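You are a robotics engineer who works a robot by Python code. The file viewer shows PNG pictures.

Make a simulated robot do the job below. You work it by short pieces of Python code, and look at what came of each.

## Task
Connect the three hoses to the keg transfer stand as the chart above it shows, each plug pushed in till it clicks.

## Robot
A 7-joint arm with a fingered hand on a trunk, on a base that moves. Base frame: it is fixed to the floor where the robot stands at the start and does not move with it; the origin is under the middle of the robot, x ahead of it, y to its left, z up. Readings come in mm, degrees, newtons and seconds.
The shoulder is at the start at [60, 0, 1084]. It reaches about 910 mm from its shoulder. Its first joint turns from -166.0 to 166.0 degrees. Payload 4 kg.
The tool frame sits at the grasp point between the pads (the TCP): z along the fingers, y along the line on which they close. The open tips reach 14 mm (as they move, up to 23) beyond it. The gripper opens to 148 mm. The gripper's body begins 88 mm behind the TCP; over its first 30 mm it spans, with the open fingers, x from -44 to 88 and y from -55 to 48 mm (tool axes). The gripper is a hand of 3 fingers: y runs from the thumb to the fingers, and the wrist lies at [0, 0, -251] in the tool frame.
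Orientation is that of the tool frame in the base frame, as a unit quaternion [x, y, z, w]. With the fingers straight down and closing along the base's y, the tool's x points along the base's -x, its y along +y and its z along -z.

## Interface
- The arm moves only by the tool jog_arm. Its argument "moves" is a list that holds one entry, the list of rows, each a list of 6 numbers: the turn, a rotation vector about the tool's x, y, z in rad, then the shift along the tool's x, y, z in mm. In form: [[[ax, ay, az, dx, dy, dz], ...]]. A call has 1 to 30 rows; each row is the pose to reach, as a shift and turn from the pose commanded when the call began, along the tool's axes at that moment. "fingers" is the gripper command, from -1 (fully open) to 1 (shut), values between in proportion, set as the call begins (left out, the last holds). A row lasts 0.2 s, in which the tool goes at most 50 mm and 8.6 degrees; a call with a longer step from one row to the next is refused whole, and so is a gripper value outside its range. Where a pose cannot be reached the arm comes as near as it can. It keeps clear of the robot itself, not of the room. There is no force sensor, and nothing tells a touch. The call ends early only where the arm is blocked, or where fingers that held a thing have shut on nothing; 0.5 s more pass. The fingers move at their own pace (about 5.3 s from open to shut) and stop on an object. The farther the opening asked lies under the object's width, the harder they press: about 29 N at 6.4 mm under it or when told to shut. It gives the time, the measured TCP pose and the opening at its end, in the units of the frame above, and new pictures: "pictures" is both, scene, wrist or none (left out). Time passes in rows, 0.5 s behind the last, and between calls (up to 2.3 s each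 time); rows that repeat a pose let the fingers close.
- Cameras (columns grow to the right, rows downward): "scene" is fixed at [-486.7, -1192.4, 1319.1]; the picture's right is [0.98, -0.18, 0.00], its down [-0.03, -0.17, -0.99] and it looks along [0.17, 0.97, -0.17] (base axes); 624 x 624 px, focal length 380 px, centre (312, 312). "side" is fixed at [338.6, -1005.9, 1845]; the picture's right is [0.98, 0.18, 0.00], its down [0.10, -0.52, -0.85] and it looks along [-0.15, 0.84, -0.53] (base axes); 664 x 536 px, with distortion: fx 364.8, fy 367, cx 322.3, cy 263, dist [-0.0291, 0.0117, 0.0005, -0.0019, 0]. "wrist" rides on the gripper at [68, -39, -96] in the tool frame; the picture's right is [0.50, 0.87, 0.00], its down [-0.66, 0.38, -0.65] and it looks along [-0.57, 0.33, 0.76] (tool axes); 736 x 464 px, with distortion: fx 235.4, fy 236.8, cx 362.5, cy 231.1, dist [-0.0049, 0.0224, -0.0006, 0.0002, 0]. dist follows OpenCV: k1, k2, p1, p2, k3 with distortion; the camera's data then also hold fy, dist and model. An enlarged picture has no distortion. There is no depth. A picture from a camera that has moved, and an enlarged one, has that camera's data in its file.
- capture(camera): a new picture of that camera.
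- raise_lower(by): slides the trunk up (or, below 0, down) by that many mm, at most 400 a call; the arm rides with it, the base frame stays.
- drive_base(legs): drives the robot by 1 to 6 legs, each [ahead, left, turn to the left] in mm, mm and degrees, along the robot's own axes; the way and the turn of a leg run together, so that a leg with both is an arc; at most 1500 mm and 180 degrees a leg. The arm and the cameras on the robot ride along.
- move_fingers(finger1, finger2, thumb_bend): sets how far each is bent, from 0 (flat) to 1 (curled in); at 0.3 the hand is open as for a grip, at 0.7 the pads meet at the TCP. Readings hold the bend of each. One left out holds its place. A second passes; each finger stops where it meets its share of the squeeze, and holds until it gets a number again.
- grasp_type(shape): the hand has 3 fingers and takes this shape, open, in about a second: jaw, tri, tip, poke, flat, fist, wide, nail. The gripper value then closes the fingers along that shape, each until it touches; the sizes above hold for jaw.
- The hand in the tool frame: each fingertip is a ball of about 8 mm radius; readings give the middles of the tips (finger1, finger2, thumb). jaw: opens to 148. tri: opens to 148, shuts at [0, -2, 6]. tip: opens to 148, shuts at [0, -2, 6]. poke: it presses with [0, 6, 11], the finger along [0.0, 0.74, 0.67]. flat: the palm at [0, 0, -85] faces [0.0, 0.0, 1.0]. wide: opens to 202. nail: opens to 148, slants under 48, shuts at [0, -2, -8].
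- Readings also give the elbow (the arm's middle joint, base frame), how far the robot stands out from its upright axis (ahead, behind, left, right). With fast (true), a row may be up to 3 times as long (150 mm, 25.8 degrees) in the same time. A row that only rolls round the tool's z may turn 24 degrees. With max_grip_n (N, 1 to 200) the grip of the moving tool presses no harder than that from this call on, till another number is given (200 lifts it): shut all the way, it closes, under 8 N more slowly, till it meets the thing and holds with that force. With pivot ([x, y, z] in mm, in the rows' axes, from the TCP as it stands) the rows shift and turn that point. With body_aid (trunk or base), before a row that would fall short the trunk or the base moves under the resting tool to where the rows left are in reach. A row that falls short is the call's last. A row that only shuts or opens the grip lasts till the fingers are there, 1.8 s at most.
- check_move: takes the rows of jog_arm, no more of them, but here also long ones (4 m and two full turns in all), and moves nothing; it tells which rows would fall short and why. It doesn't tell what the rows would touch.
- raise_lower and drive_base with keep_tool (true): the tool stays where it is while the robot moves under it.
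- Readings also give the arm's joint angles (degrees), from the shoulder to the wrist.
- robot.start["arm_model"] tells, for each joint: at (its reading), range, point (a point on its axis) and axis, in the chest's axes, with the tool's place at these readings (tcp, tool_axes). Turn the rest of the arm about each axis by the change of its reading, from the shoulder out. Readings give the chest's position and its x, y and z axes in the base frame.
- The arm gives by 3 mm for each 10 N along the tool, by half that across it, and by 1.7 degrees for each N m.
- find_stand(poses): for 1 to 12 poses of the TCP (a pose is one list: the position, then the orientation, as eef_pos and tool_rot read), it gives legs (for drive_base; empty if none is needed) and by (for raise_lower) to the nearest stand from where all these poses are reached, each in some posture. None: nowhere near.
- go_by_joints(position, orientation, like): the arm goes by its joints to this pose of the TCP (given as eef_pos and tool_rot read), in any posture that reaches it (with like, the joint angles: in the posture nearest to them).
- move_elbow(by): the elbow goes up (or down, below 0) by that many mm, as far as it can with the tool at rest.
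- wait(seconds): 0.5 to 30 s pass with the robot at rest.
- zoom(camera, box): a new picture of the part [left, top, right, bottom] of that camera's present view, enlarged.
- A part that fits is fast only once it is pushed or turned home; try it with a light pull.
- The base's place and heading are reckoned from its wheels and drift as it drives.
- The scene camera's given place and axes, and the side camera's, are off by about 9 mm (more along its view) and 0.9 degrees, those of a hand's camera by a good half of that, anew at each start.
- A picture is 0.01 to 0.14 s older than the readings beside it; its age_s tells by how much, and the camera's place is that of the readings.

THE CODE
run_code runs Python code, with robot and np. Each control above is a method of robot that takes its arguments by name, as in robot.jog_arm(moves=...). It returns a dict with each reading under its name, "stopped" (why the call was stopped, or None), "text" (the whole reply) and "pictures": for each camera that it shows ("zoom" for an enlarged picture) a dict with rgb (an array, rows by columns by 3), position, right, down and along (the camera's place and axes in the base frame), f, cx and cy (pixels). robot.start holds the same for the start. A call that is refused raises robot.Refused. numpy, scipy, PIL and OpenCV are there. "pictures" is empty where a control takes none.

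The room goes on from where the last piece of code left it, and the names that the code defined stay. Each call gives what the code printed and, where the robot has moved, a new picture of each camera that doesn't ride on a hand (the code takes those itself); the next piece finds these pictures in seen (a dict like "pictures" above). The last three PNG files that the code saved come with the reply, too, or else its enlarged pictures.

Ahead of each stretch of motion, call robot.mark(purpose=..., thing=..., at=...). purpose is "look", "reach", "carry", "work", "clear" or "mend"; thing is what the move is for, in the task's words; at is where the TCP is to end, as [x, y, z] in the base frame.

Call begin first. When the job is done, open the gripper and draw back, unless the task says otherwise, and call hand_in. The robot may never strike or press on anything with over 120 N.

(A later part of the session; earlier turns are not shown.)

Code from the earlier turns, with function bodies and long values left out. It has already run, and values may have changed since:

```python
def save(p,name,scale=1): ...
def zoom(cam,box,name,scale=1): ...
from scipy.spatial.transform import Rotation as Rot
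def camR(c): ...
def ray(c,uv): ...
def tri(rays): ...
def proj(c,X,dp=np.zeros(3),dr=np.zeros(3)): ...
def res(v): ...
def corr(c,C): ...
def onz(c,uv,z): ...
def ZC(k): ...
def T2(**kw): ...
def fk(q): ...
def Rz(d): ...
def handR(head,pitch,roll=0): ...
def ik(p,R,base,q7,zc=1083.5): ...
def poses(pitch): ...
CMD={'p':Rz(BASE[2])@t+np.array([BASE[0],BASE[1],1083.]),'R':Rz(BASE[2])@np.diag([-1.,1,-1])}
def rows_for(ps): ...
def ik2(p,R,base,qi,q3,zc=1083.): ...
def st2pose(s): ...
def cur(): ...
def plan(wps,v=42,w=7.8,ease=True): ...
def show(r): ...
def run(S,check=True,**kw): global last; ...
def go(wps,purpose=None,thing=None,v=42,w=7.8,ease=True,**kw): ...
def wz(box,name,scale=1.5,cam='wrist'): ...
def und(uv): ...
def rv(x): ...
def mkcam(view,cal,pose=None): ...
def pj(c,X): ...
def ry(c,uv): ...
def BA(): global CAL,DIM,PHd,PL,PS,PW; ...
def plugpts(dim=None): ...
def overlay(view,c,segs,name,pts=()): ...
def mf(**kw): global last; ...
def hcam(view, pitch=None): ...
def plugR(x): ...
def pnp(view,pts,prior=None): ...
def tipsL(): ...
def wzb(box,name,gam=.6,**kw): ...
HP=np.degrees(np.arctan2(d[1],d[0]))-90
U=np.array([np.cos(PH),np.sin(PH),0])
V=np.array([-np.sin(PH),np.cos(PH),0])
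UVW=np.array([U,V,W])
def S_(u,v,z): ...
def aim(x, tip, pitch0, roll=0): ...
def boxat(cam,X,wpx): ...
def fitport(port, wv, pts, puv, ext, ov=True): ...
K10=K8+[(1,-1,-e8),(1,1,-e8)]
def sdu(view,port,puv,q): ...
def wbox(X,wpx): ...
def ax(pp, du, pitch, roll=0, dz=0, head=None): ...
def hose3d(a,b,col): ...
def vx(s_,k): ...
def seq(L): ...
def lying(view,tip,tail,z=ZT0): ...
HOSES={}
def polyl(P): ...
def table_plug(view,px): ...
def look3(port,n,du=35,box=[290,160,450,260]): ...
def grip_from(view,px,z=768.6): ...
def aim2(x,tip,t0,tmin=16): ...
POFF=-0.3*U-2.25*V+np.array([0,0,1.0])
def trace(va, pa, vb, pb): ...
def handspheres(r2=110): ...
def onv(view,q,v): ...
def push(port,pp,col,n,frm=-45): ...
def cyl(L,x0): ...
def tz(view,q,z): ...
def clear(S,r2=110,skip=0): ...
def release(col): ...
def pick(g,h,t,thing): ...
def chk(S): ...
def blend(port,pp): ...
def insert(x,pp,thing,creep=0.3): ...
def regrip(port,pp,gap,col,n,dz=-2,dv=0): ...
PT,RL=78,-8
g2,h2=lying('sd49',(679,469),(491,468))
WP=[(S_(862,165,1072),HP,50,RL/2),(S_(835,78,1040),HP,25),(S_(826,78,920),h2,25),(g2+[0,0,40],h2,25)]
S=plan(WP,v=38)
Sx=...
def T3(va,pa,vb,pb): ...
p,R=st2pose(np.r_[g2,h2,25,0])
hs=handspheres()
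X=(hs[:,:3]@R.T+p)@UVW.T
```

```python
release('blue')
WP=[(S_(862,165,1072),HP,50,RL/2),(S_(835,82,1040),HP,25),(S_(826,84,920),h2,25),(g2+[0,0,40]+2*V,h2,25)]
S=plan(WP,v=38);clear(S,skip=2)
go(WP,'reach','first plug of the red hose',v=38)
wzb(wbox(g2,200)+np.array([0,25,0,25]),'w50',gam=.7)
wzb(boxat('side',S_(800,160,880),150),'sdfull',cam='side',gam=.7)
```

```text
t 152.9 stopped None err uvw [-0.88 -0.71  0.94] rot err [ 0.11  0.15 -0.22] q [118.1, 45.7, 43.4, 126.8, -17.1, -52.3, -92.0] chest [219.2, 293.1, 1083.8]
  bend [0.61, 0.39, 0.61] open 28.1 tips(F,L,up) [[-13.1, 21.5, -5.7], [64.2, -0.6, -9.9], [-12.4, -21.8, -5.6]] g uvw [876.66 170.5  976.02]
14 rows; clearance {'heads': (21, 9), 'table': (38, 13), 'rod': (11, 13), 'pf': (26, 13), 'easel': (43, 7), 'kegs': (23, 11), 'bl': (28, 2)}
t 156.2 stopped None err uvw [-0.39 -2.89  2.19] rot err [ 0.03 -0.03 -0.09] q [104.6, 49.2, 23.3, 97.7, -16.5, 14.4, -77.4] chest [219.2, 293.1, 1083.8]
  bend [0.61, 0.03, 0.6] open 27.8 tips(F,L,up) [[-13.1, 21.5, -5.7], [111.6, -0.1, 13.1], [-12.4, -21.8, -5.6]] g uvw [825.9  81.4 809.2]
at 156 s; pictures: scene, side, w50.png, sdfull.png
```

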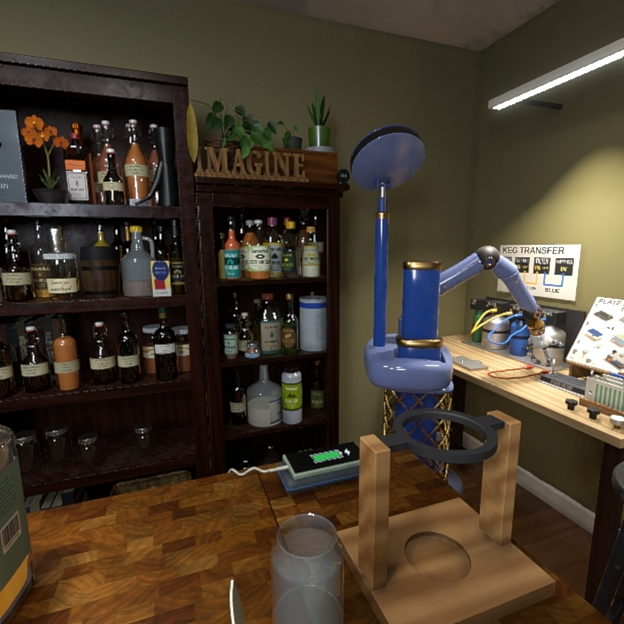

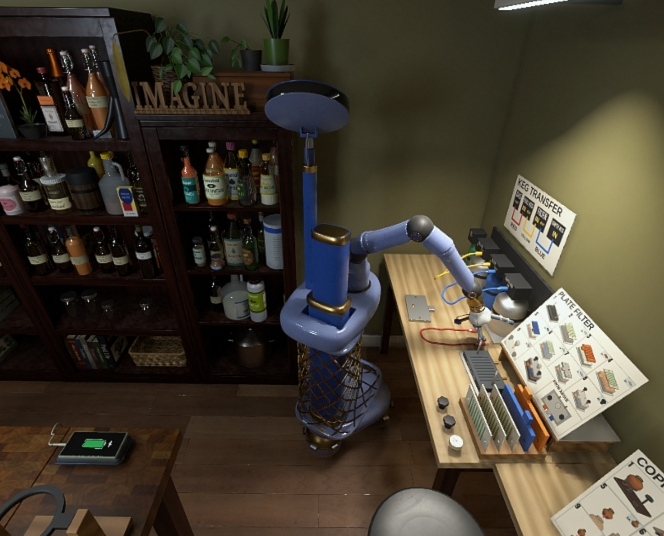

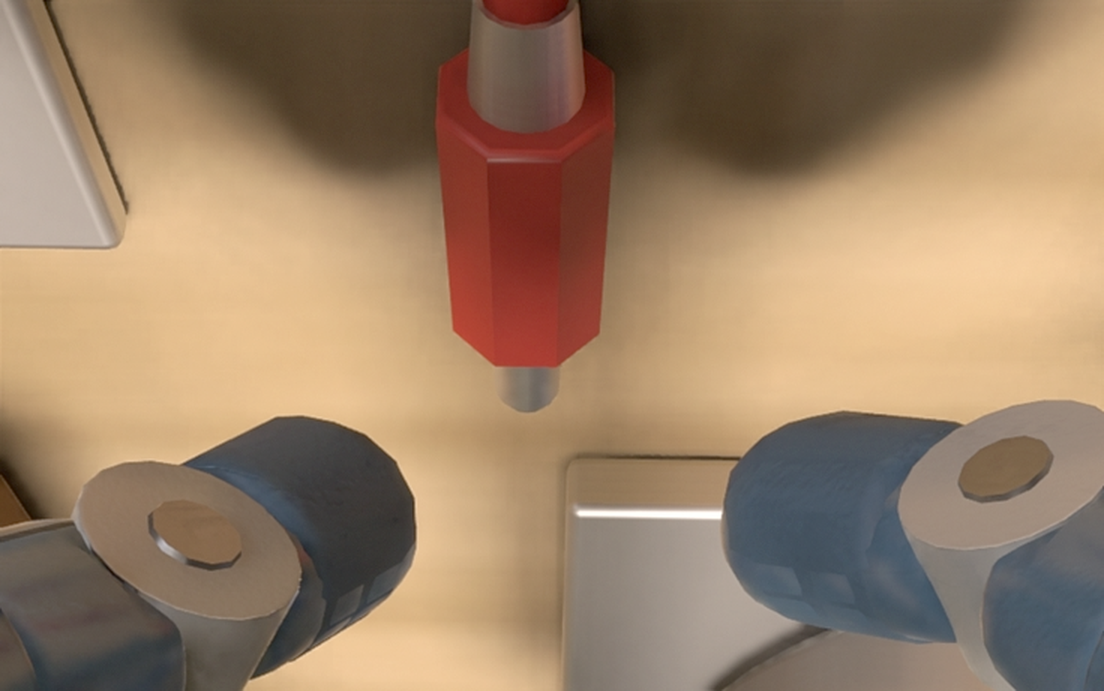

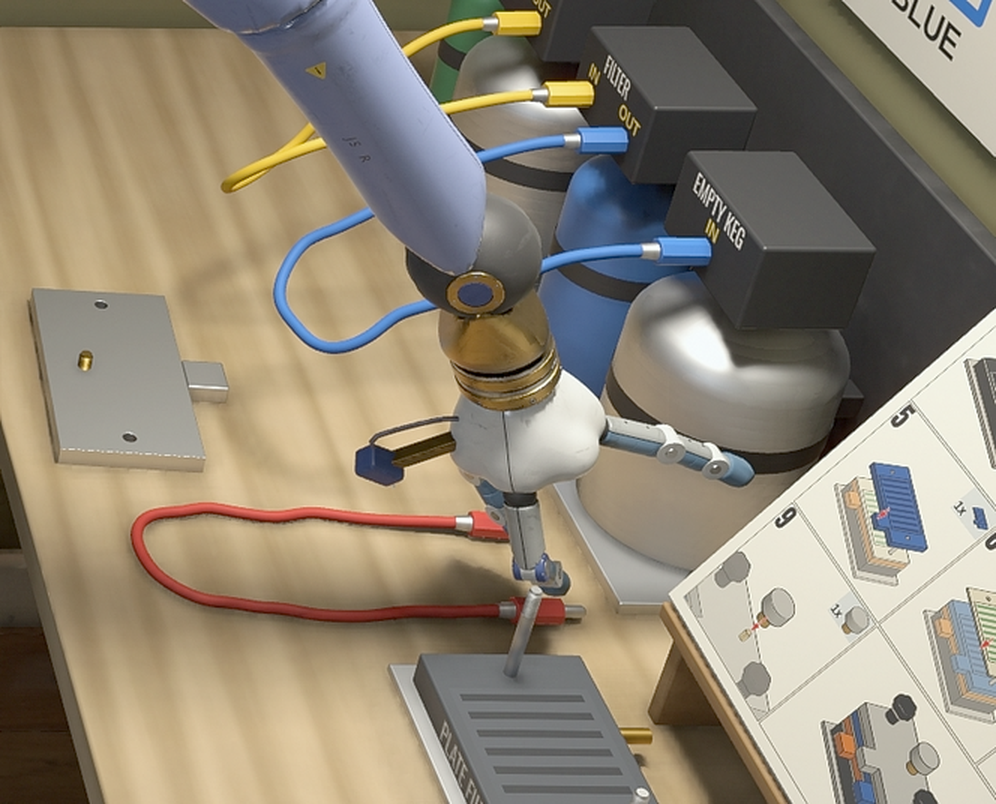

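```python
g,h=grip_from('w50',[(496,366),(559,366),(453,330),(599,333),(487,162),(562,163),(436,126),(615,128)])
print(UVW@g,h)
```

```text
plug x,y,z,yaw,noseup,roll [ -0.34  -4.64 -42.83  -0.96  -0.41  -0.81] rms 1.1
plug x,y,z,yaw,noseup,roll [  0.23  -4.59 -43.36  -0.88  -0.    -0.01] rms 1.19
g uvw [826.15  76.82 765.84] head 8.442609590184817
[824.18  76.89 768.6 ] 8.442609590184817
at 156 s; pictures: none, as the robot has not moved
```

```python
g=S_(824.6,76.9,767.2)
pick(g,h,25,'first plug of the red hose')
wzb([280,140,460,260],'w51',gam=.7)
```

```text
t 157.7 stopped None err uvw [-2.09 -1.87  2.69] rot err [-0.05 -0.18 -0.2 ] q [102.7, 54.0, 20.2, 96.4, -17.3, 10.0, -76.7] chest [218.7, 293.1, 1083.9]
  bend [0.61, 0.03, 0.61] open 26.5 tips(F,L,up) [[-11.5, 21.2, -5.9], [111.6, -0.1, 13.1], [-11.6, -19.5, -5.7]] g uvw [824.6  76.9 767.2]
t 158.8 stopped None err uvw [-0.55 -1.71  5.29] rot err [-0.34 -0.32 -0.26] q [102.7, 53.7, 20.1, 96.6, -17.3, 10.0, -76.6] chest [219.1, 292.8, 1084.2]
  bend [0.64, 0.03, 0.69] open 12.9 tips(F,L,up) [[-6.2, 14.0, -9.7], [111.6, -0.1, 13.1], [-7.9, -12.9, -9.0]] g uvw [824.6  76.9 767.2]
[[  4.43  13.99  -2.02]
 [101.59  -0.11  68.45]
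 [  2.63 -12.88  -2.08]]
at 159 s; pictures: scene, side, w51.png
```

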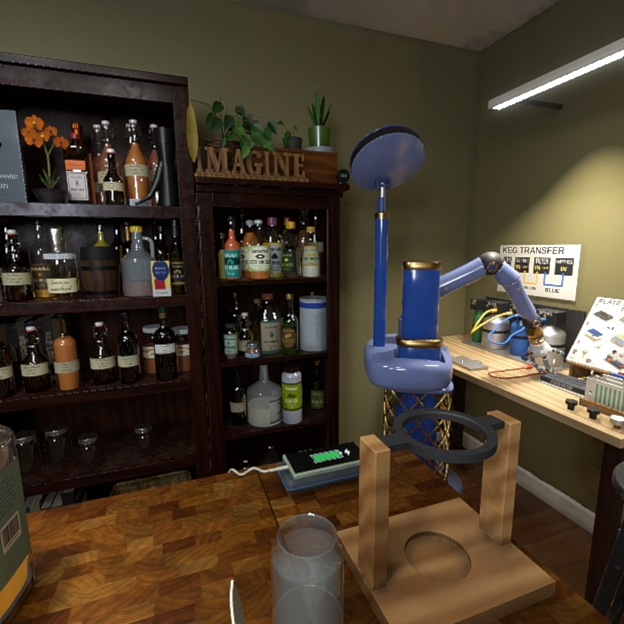

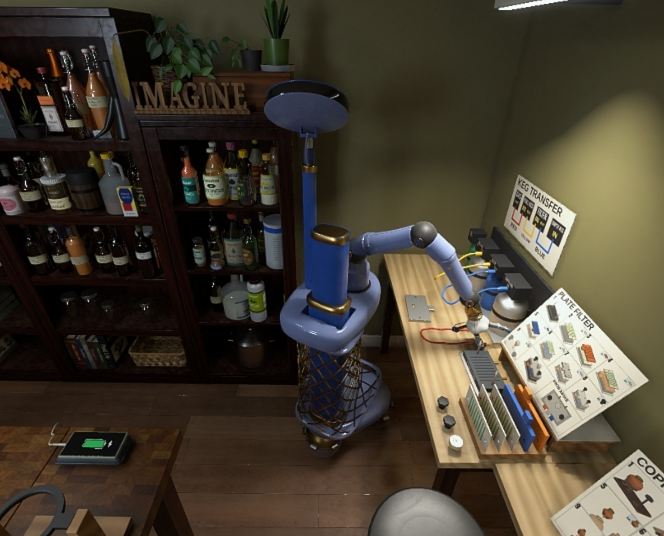

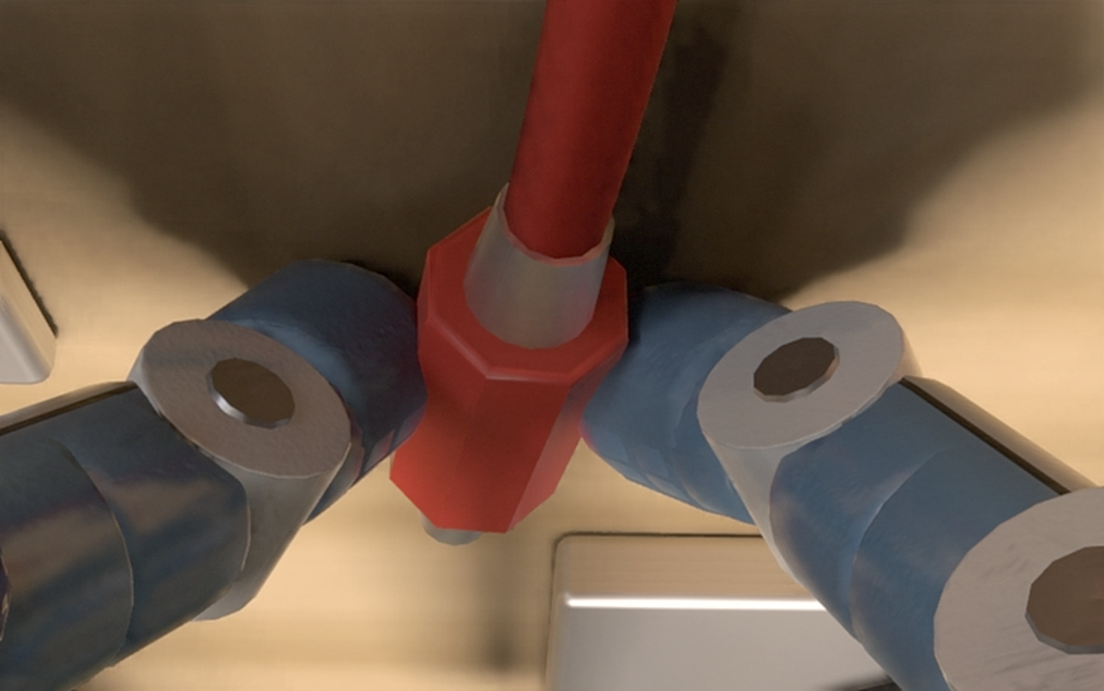

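```python
x=pnp('w51',list(zip(K10,[(438,527),(507,532),(390,481),(555,490),(486,378),(571,384),(420,327),(627,340),(428,250),(626,268)])))
wzb([220,40,380,169],'sd52',cam='side',gam=.45)
wzb([280,150,400,270],'sc52',cam='scene',gam=.45)
wzb([220,250,440,428],'sd53',cam='side',gam=.45)
print(HOSES['ya'][::8],HOSES['yb'][::8],HOSES['yb'][-1])
```

```text
plug x,y,z,yaw,noseup,roll [ 4.   -0.13 -3.77 -9.36 -0.63 -1.14] rms 1.9
[[919.   463.   985.  ]
 [879.26 462.   984.32]
 [868.01 460.36 981.97]
 [855.78 458.61 978.76]
 [848.07 457.33 974.91]
 [841.61 455.96 972.03]
 [798.81 453.   929.04]
 [780.04 447.   914.96]
 [762.86 441.   891.91]
 [741.02 431.   876.97]
 [718.15 413.   867.46]] [[919.   364.   985.  ]
 [880.69 364.   983.06]
 [826.78 364.   970.74]
 [798.87 364.   962.11]
 [771.16 364.   951.67]
 [743.45 362.   937.09]
 [716.26 362.   921.54]
 [694.77 368.   902.33]] [692.71 392.   872.17]
at 159 s; pictures: sd52.png, sc52.png, sd53.png
```

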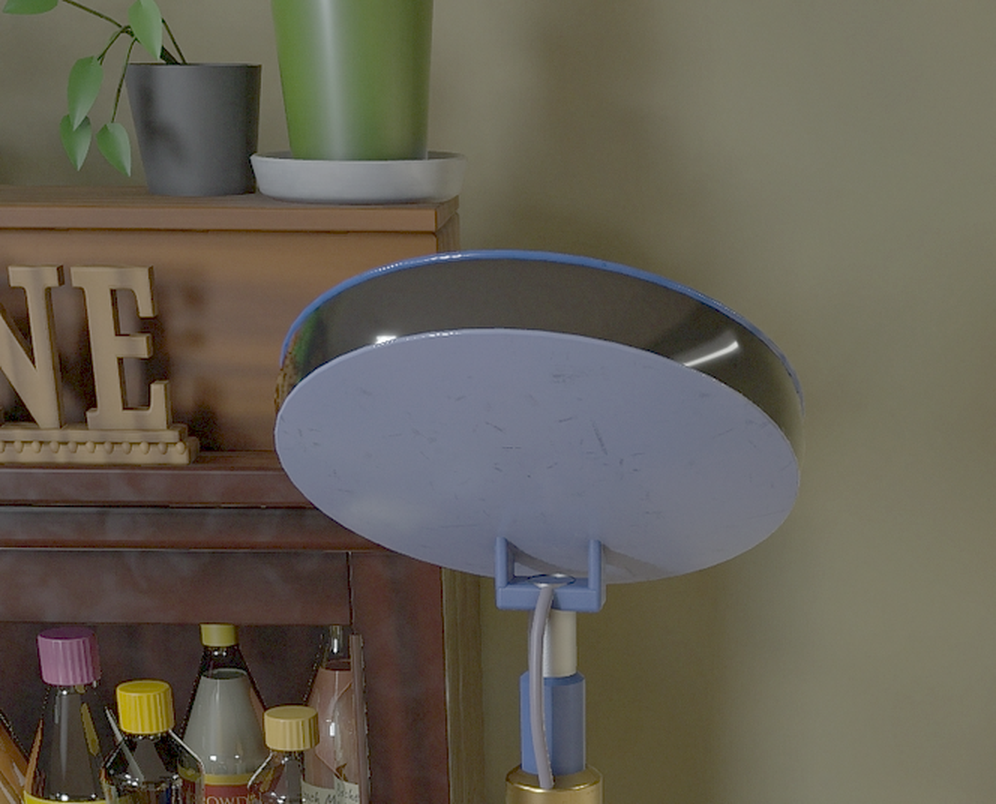

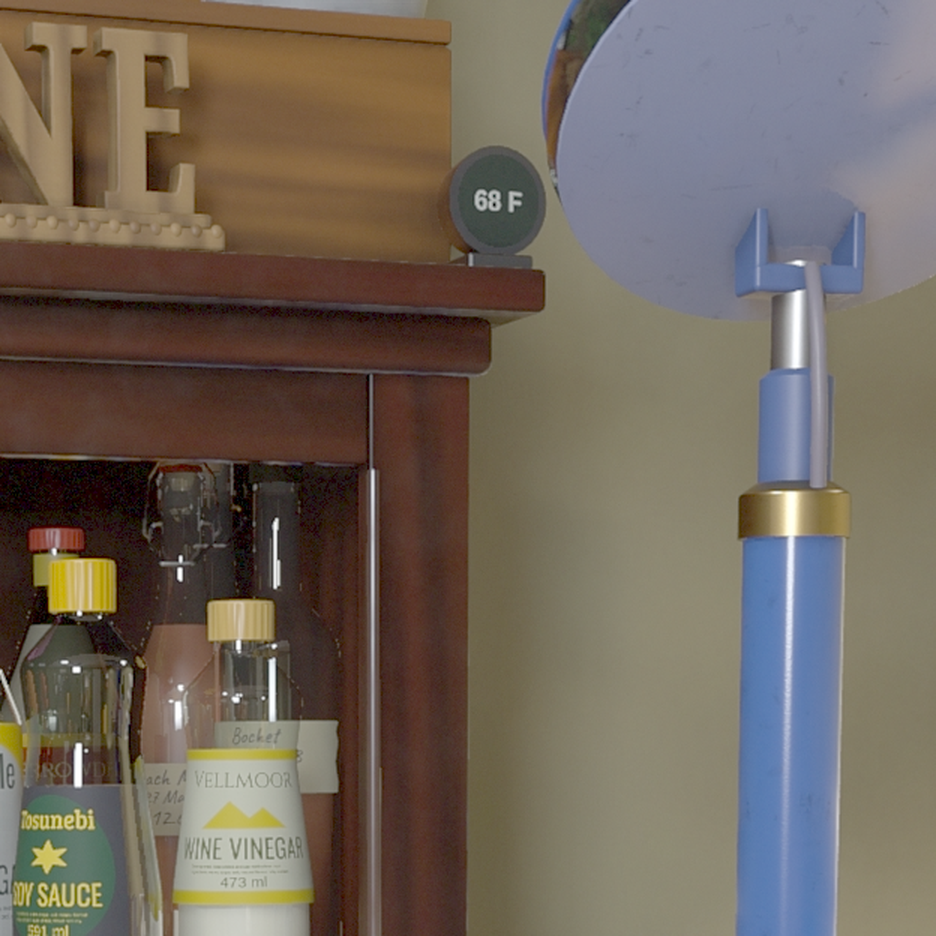

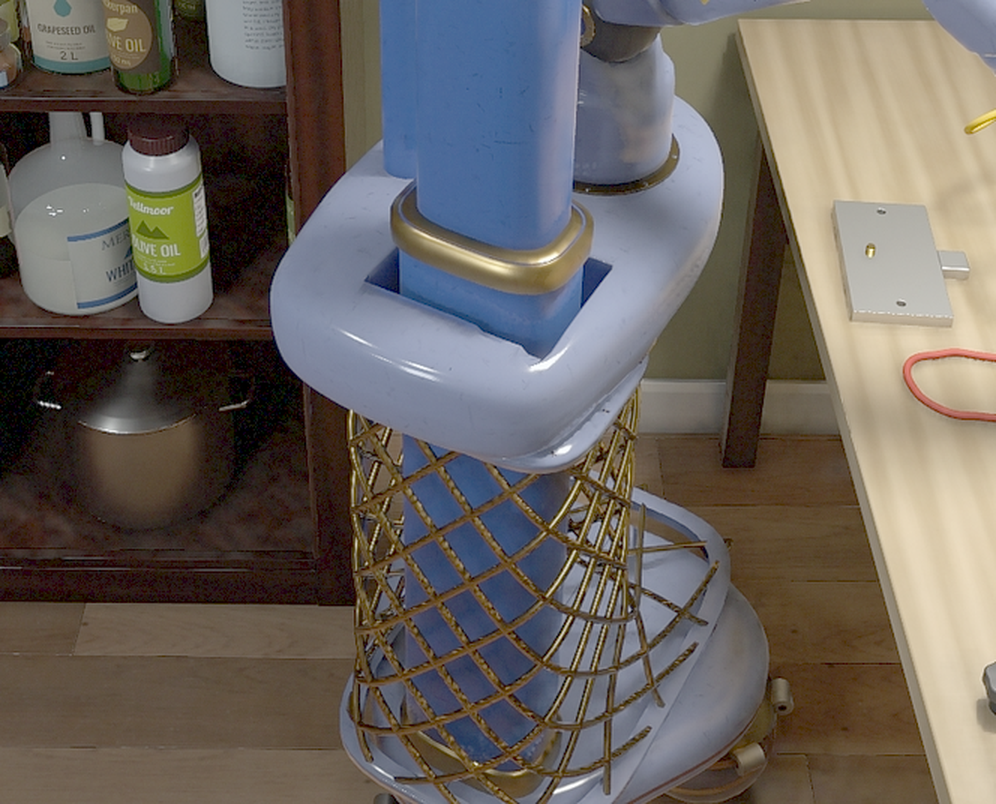

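```python
print(T3('sd52',(349,552),'sc52',(370,374)),'wall',tz('sd53',(660,433),0))
xr=x.copy()
WP=[(g+[0,0,80]+2*V,h,27),(S_(795,80,960),h+2,45),(S_(722,72,1200),14,64),(S_(714,72,1290),15,64),(S_(710,95,1345),16,64)]
S=plan(WP,v=36);c_=clear(S,skip=1);t_=chk(S);print(t_)
assert t_.startswith('every') and c_['rod']>5 and c_['kegs']>15 and c_['heads']>15
go(WP,'carry','red hose to the gas bottle and the full keg',v=36)
wzb(boxat('side',S_(680,120,1050),240),'sd54',cam='side',gam=.7)
wzb(boxat('scene',S_(680,120,1050),200),'sc54',cam='scene',gam=.7)
wzb([280,140,460,260],'w54',gam=.7)
```

```text
(array([ -36.24,  501.94, 1538.93]), [np.float64(0.22267601460287975), np.float64(0.22267601460313913)]) wall [473.34 851.65  -0.  ]
19 rows; clearance {'heads': (28, 3), 'table': (38, 1), 'rod': (8, 1), 'pf': (24, 1), 'easel': (42, 1), 'kegs': (30, 1), 'bl': (34, 4)}
every row is in reach
t 164.1 stopped None err uvw [-0.39 -3.68 -0.08] rot err [-0.07  0.32 -0.22] q [140.2, -9.5, 24.4, 96.7, 64.2, 66.9, -135.4] chest [219.5, 293.9, 1083.9]
  bend [0.63, 0.03, 0.7] open 12.9 tips(F,L,up) [[-8.5, 14.6, -10.7], [111.6, -0.1, 13.1], [-8.4, -13.6, -10.5]] g uvw [ 710.   95. 1345.]
at 167 s; pictures: scene, side, sd54.png, sc54.png, w54.png
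```

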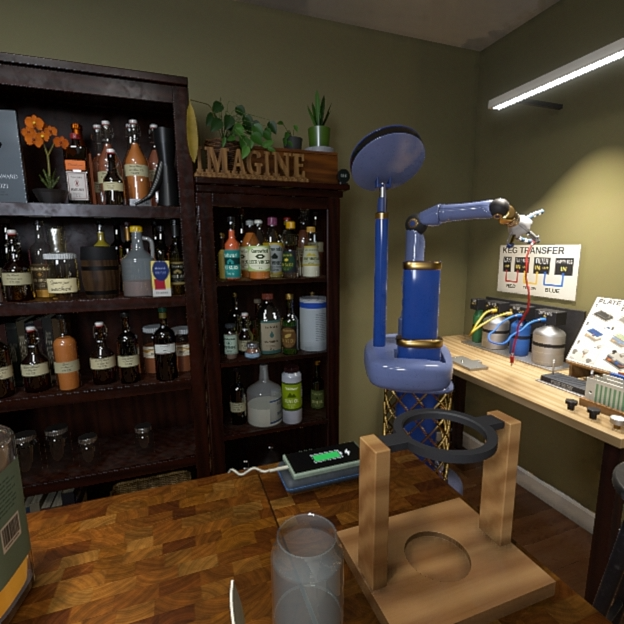

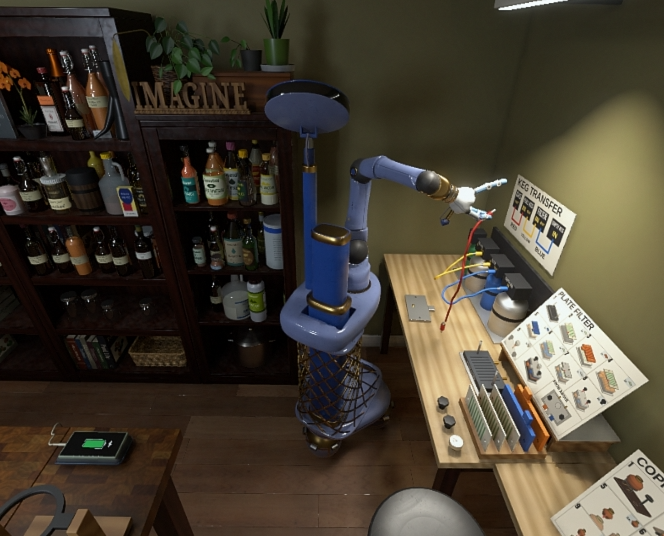

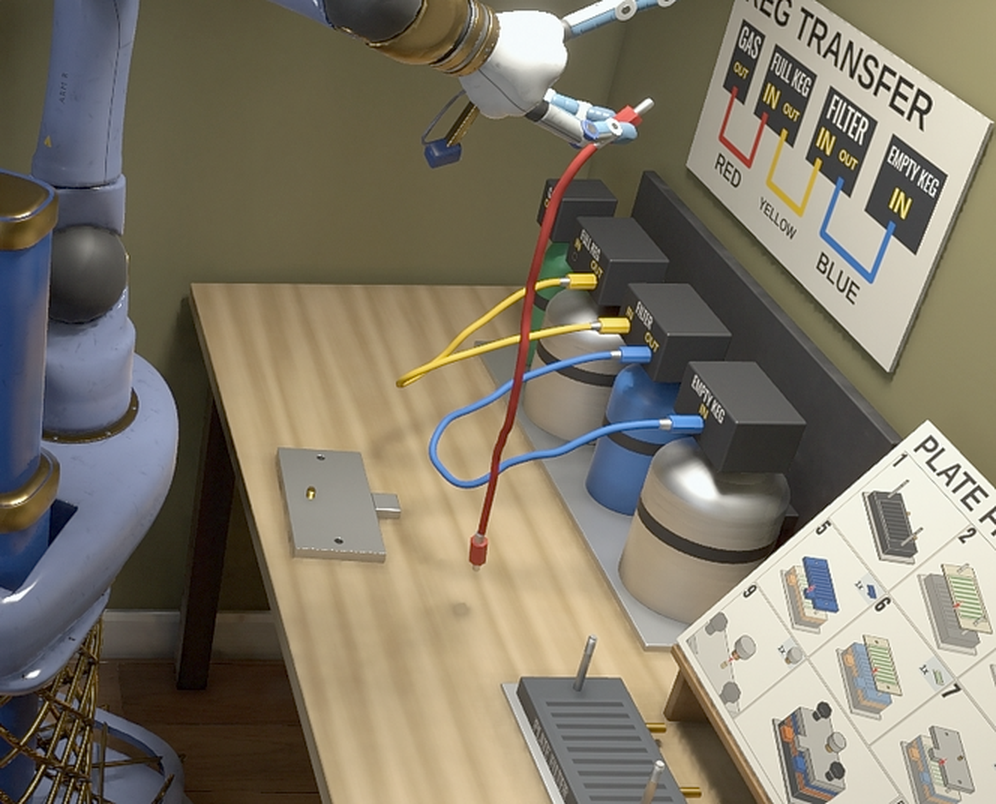

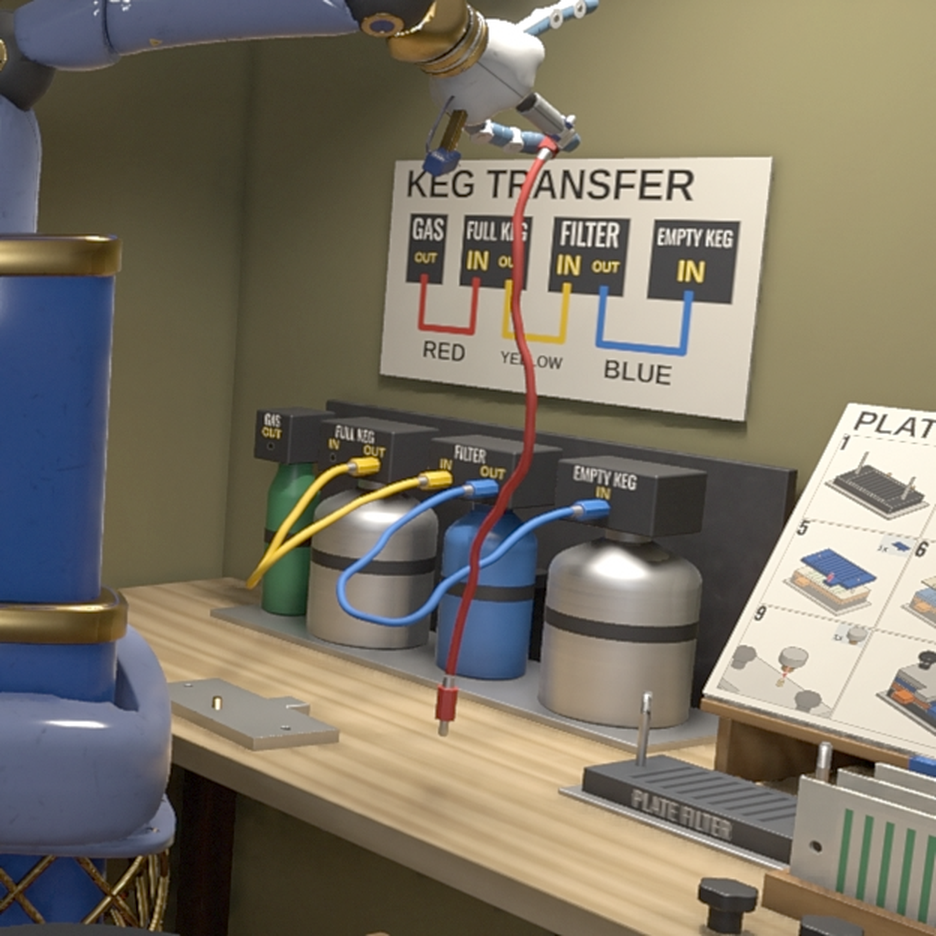

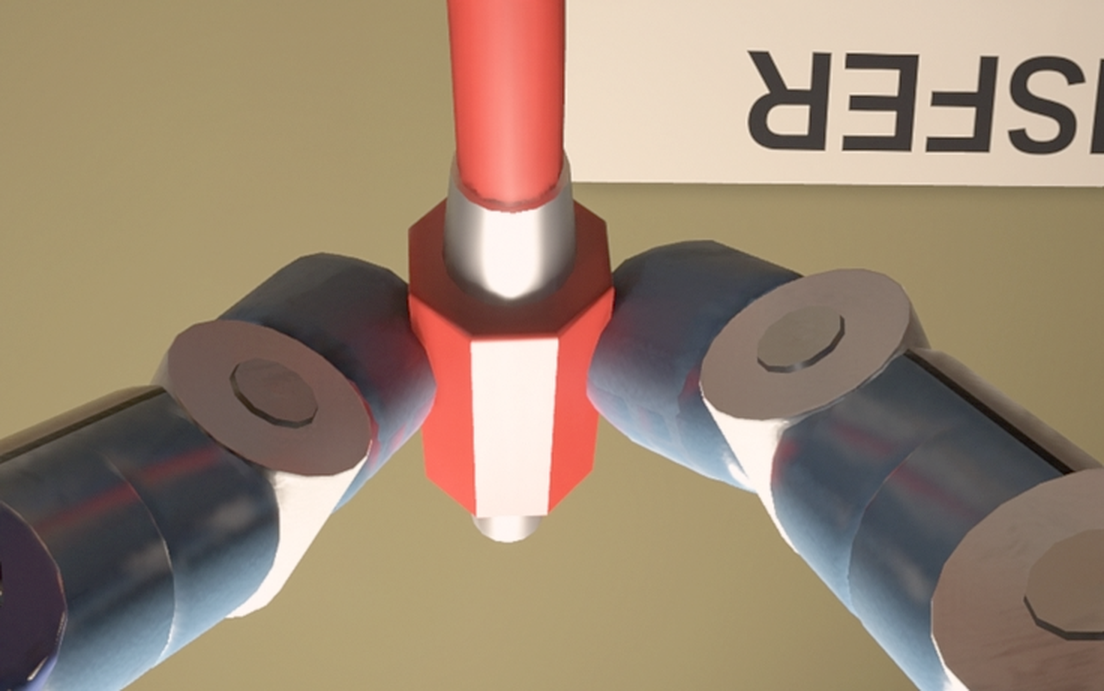

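```python
x=pnp('w54',list(zip(K10,[(477,517),(548,515),(426,474),(592,470),(471,341),(557,338),(410,294),(613,288),(410,228),(606,222)])))
print('far tip',T3('sd54',(476,570),'sc54',(443,735)),'far tail',T3('sd54',(481,533),'sc54',(450,678)))
print('blue loop',T3('sd54',(433,450),'sc54',(341,593)),'yellow tip',T3('sd54',(399,383),'sc54',(250,583)))
# held plug expressed at pitch 25
Ra=handR(0,25)@handR(0,64).T;e=Rot.from_matrix(Ra@plugR(x)).as_euler('ZYX',degrees=True);xr=np.r_[Ra@x[:3],e[0],-e[1],e[2]];print(xr)
x1=xr.copy();x1[4]+=2
T=aim2(x1,PW['gas']+POFF-22*U,25);print(UVW@T[0],T[1:])
for u_,pt in((705,64),(705,58),(715,64)):
    WP=[(S_(u_,250,1350),12,pt),(S_(u_,470,1345),HP,pt),(S_(u_,520,1290),HP,pt),(S_(725,640,1130),HP,45),(S_(790,625,1000),T[1],T[2]+6),T]
    S=plan(WP,v=42);clear(S);print(chk(S[1::2]))
```

```text
plug x,y,z,yaw,noseup,roll [ 7.69  0.28 -2.5   0.41 42.71 -2.87] rms 0.66
far tip (array([744.67, 190.28, 771.24]), [np.float64(6.270323208858881), np.float64(6.270323208858918)]) far tail (array([733.68, 177.34, 833.97]), [np.float64(5.937401699529014), np.float64(5.937401699529213)])
blue loop (array([688.78, 261.17, 894.9 ]), [np.float64(7.015645868449532), np.float64(7.015645868449636)]) yellow tip (array([694.37, 400.97, 880.19]), [np.float64(0.8302457641761978), np.float64(0.8302457641758612)])
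[ 4.4   0.28 -6.78  0.3   3.71 -2.62]
[856.9  620.12 992.53] (np.float64(8.749214333327165), np.float64(19.285435192584522), 0)
22 rows; clearance {'heads': (12, 21)}
would fall short: row 11 (row 11: joint 1 at its end (1 is at the shoulder); short by 39.0 mm and 4.0 degrees; another posture of the arm reaches the last pose; with body_aid the robot looks for a place from which the rows are in reach)
22 rows; clearance {'heads': (12, 21)}
would fall short: row 11 (row 11: joint 1 at its end (1 is at the shoulder); short by 39.0 mm and 4.0 degrees; another posture of the arm reaches the last pose; with body_aid the robot looks for a place from which the rows are in reach)
22 rows; clearance {'heads': (12, 21)}
would fall short: row 11 (row 11: joint 1 at its end (1 is at the shoulder); short by 39.0 mm and 4.0 degrees; another posture of the arm reaches the last pose; with body_aid the robot looks for a place from which the rows are in reach)
at 171 s; pictures: scene, side
```

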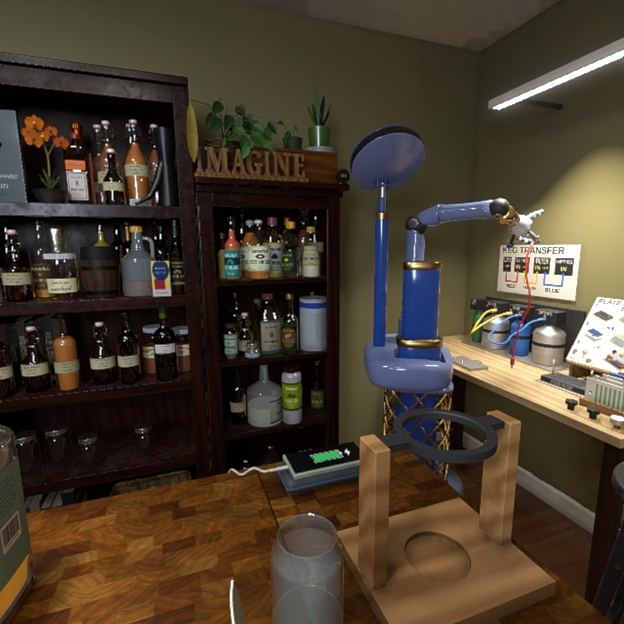

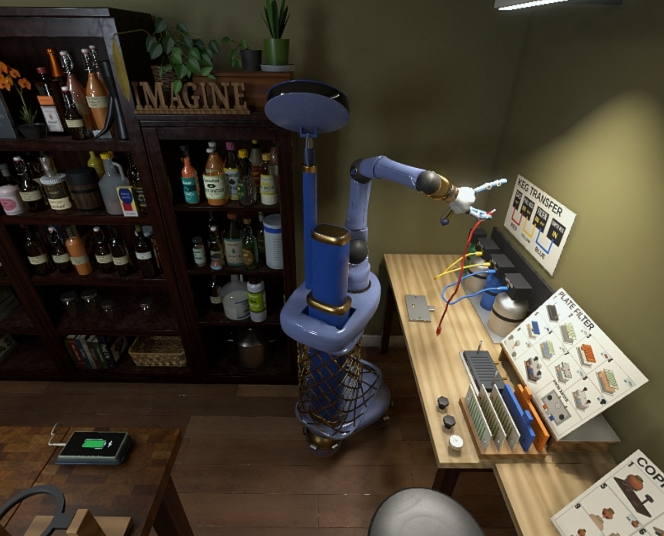

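```python
VAR={'a':[(S_(705,250,1350),12,64),(S_(705,470,1345),HP,64),(S_(705,520,1290),HP,64),(S_(725,640,1130),HP,45),(S_(790,625,1000),T[1],T[2]+6),T],
'b':[(S_(700,250,1350),12,50),(S_(700,470,1345),HP,50),(S_(705,520,1290),HP,50),(S_(725,640,1130),HP,40),(S_(790,625,1000),T[1],T[2]+6),T],
'c':[(S_(695,250,1350),30,64),(S_(695,490,1345),35,64),(S_(700,540,1290),35,60),(S_(725,640,1130),30,45),(S_(790,625,1000),T[1],T[2]+6),T],
'd':[(S_(700,250,1350),-15,64),(S_(700,450,1345),-15,64),(S_(705,500,1290),-10,60),(S_(725,640,1130),0,45),(S_(790,625,1000),T[1],T[2]+6),T]}
for k,WP in VAR.items():
    S=plan(WP,v=36);print(k,len(S),chk(S)[:150])
```

```text
a 25 would fall short: row 24, 25 (row 24: joint 1 at its end (1 is at the shoulder); short by 22.0 mm and 3.0 degrees; another posture of the arm reaches 
b 25 every row is in reach
c 26 every row is in reach
d 25 would fall short: row 24, 25 (row 24: joint 1 at its end (1 is at the shoulder); short by 22.0 mm and 3.0 degrees; another posture of the arm reaches
at 175 s; pictures: scene, side
```

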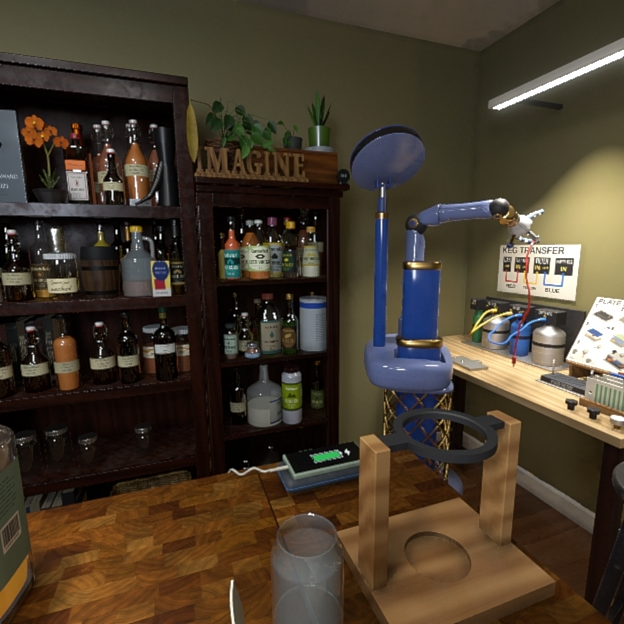

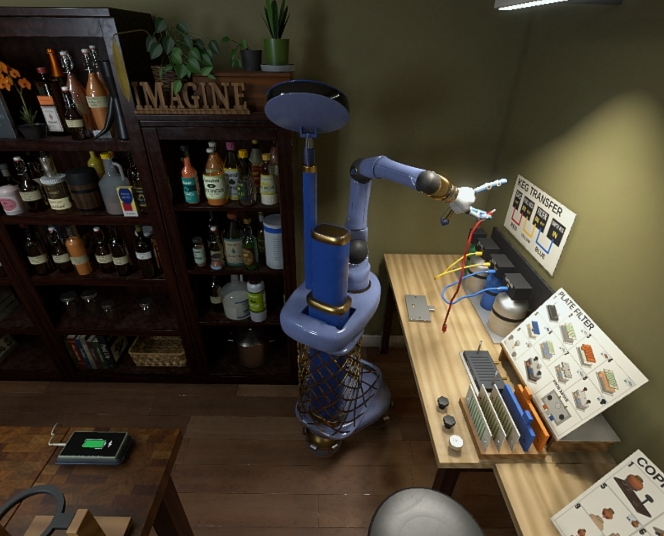

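```python
x1=xr.copy();x1[4]+=2;x1[0]-=.6;x1[2]+=.7
T=aim2(x1,PW['gas']+POFF-24*U,25)
WP=[(S_(692,250,1357),28,59),(S_(690,490,1355),32,58),(S_(692,560,1280),30,58),(S_(715,660,1130),22,47),(S_(790,625,1005),T[1],T[2]+7),T]
S=plan(WP,v=34);c_=clear(S);assert len(S)<=30 and c_['heads']>8
go(WP,'carry','first plug of the red hose to GAS OUT',v=34)
wzb(boxat('side',S_(720,560,850),130),'sdfull',cam='side',gam=.7)
wzb(boxat('scene',S_(720,560,850),130),'scfull',cam='scene',gam=.7)
wzb([290,160,450,260],'w55',gam=.85)
```

```text
28 rows; clearance {'heads': (11, 27)}
t 184.3 stopped None err uvw [-0.28 -1.73  0.06] rot err [-0.15  0.32 -0.28] q [46.7, 49.0, 38.9, 63.7, -45.2, 64.6, -5.6] chest [219.3, 294.0, 1083.9]
  bend [0.63, 0.03, 0.7] open 12.8 tips(F,L,up) [[-8.5, 14.6, -10.7], [111.6, -0.1, 13.1], [-8.4, -13.6, -10.5]] g uvw [855.43 620.12 991.77]
at 185 s; pictures: scene, side, sdfull.png, scfull.png, w55.png
```

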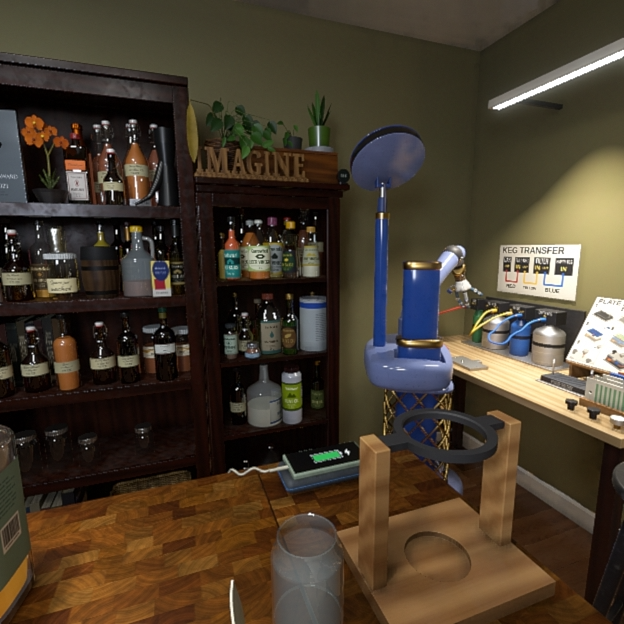

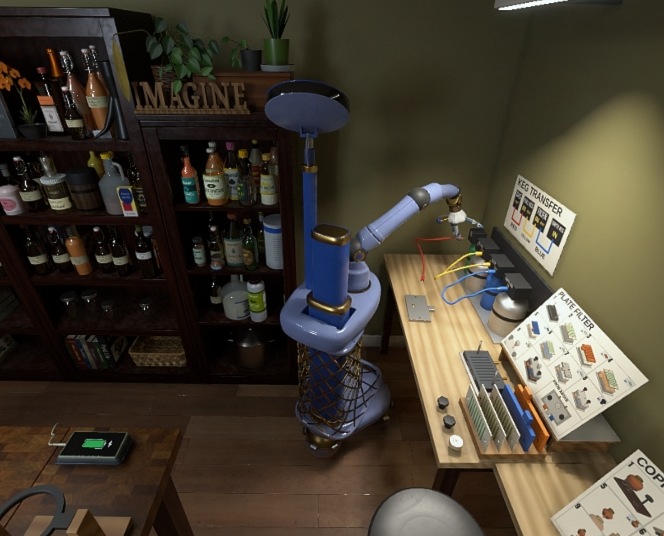

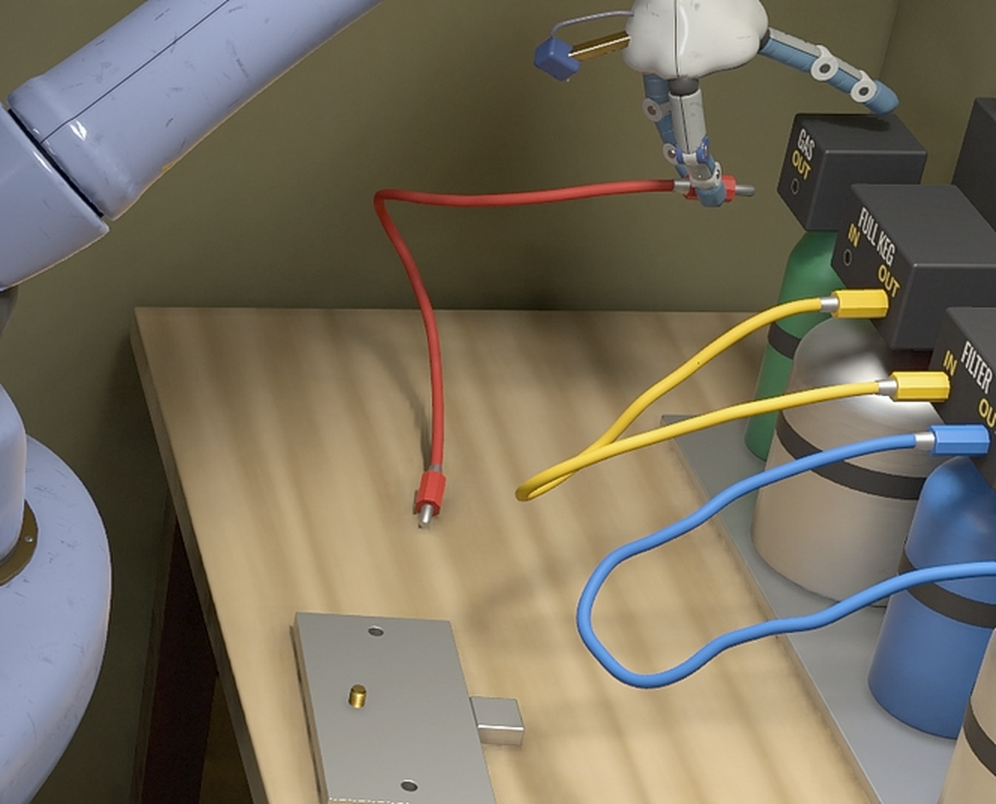

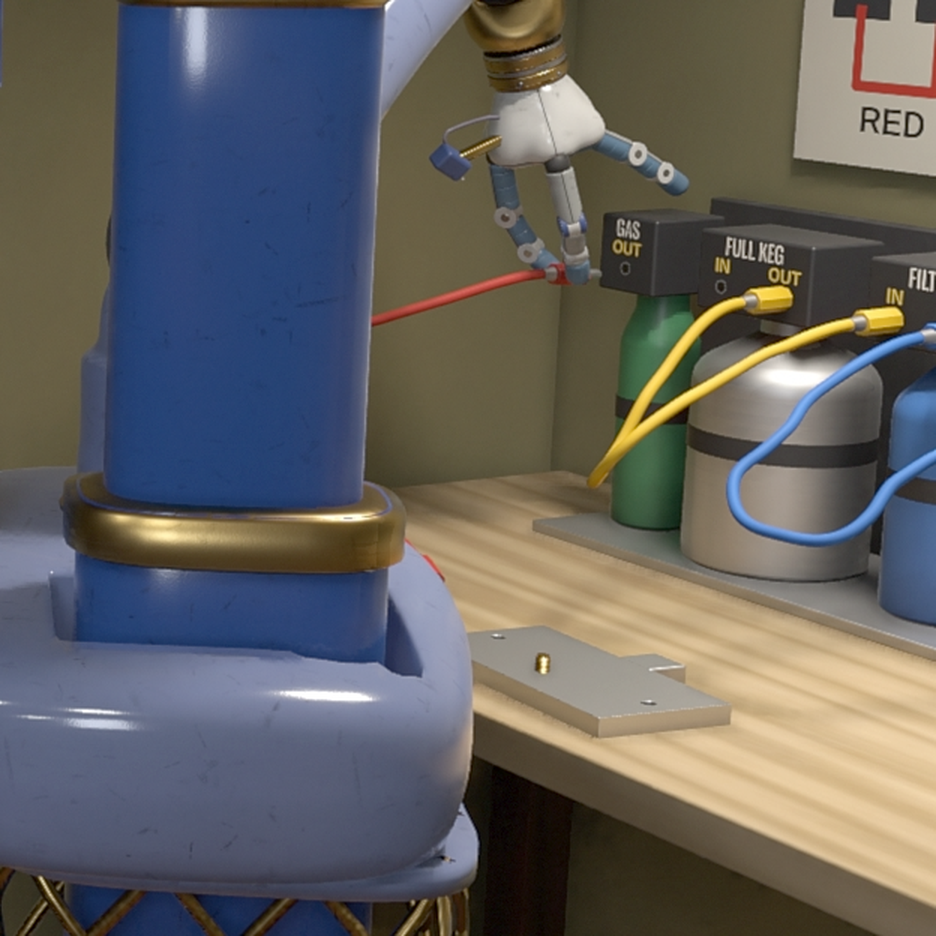

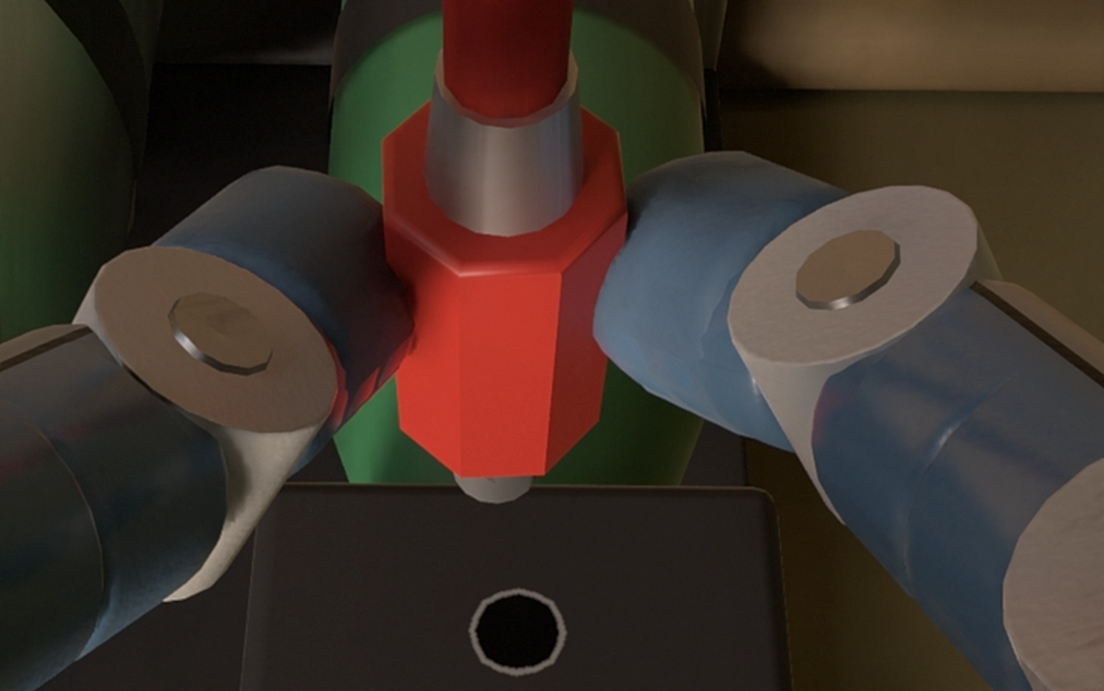

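```python
look3('gas','56',35)
```

```text
at 185 s; pictures: sd56.png, sc56.png, w56.png
```

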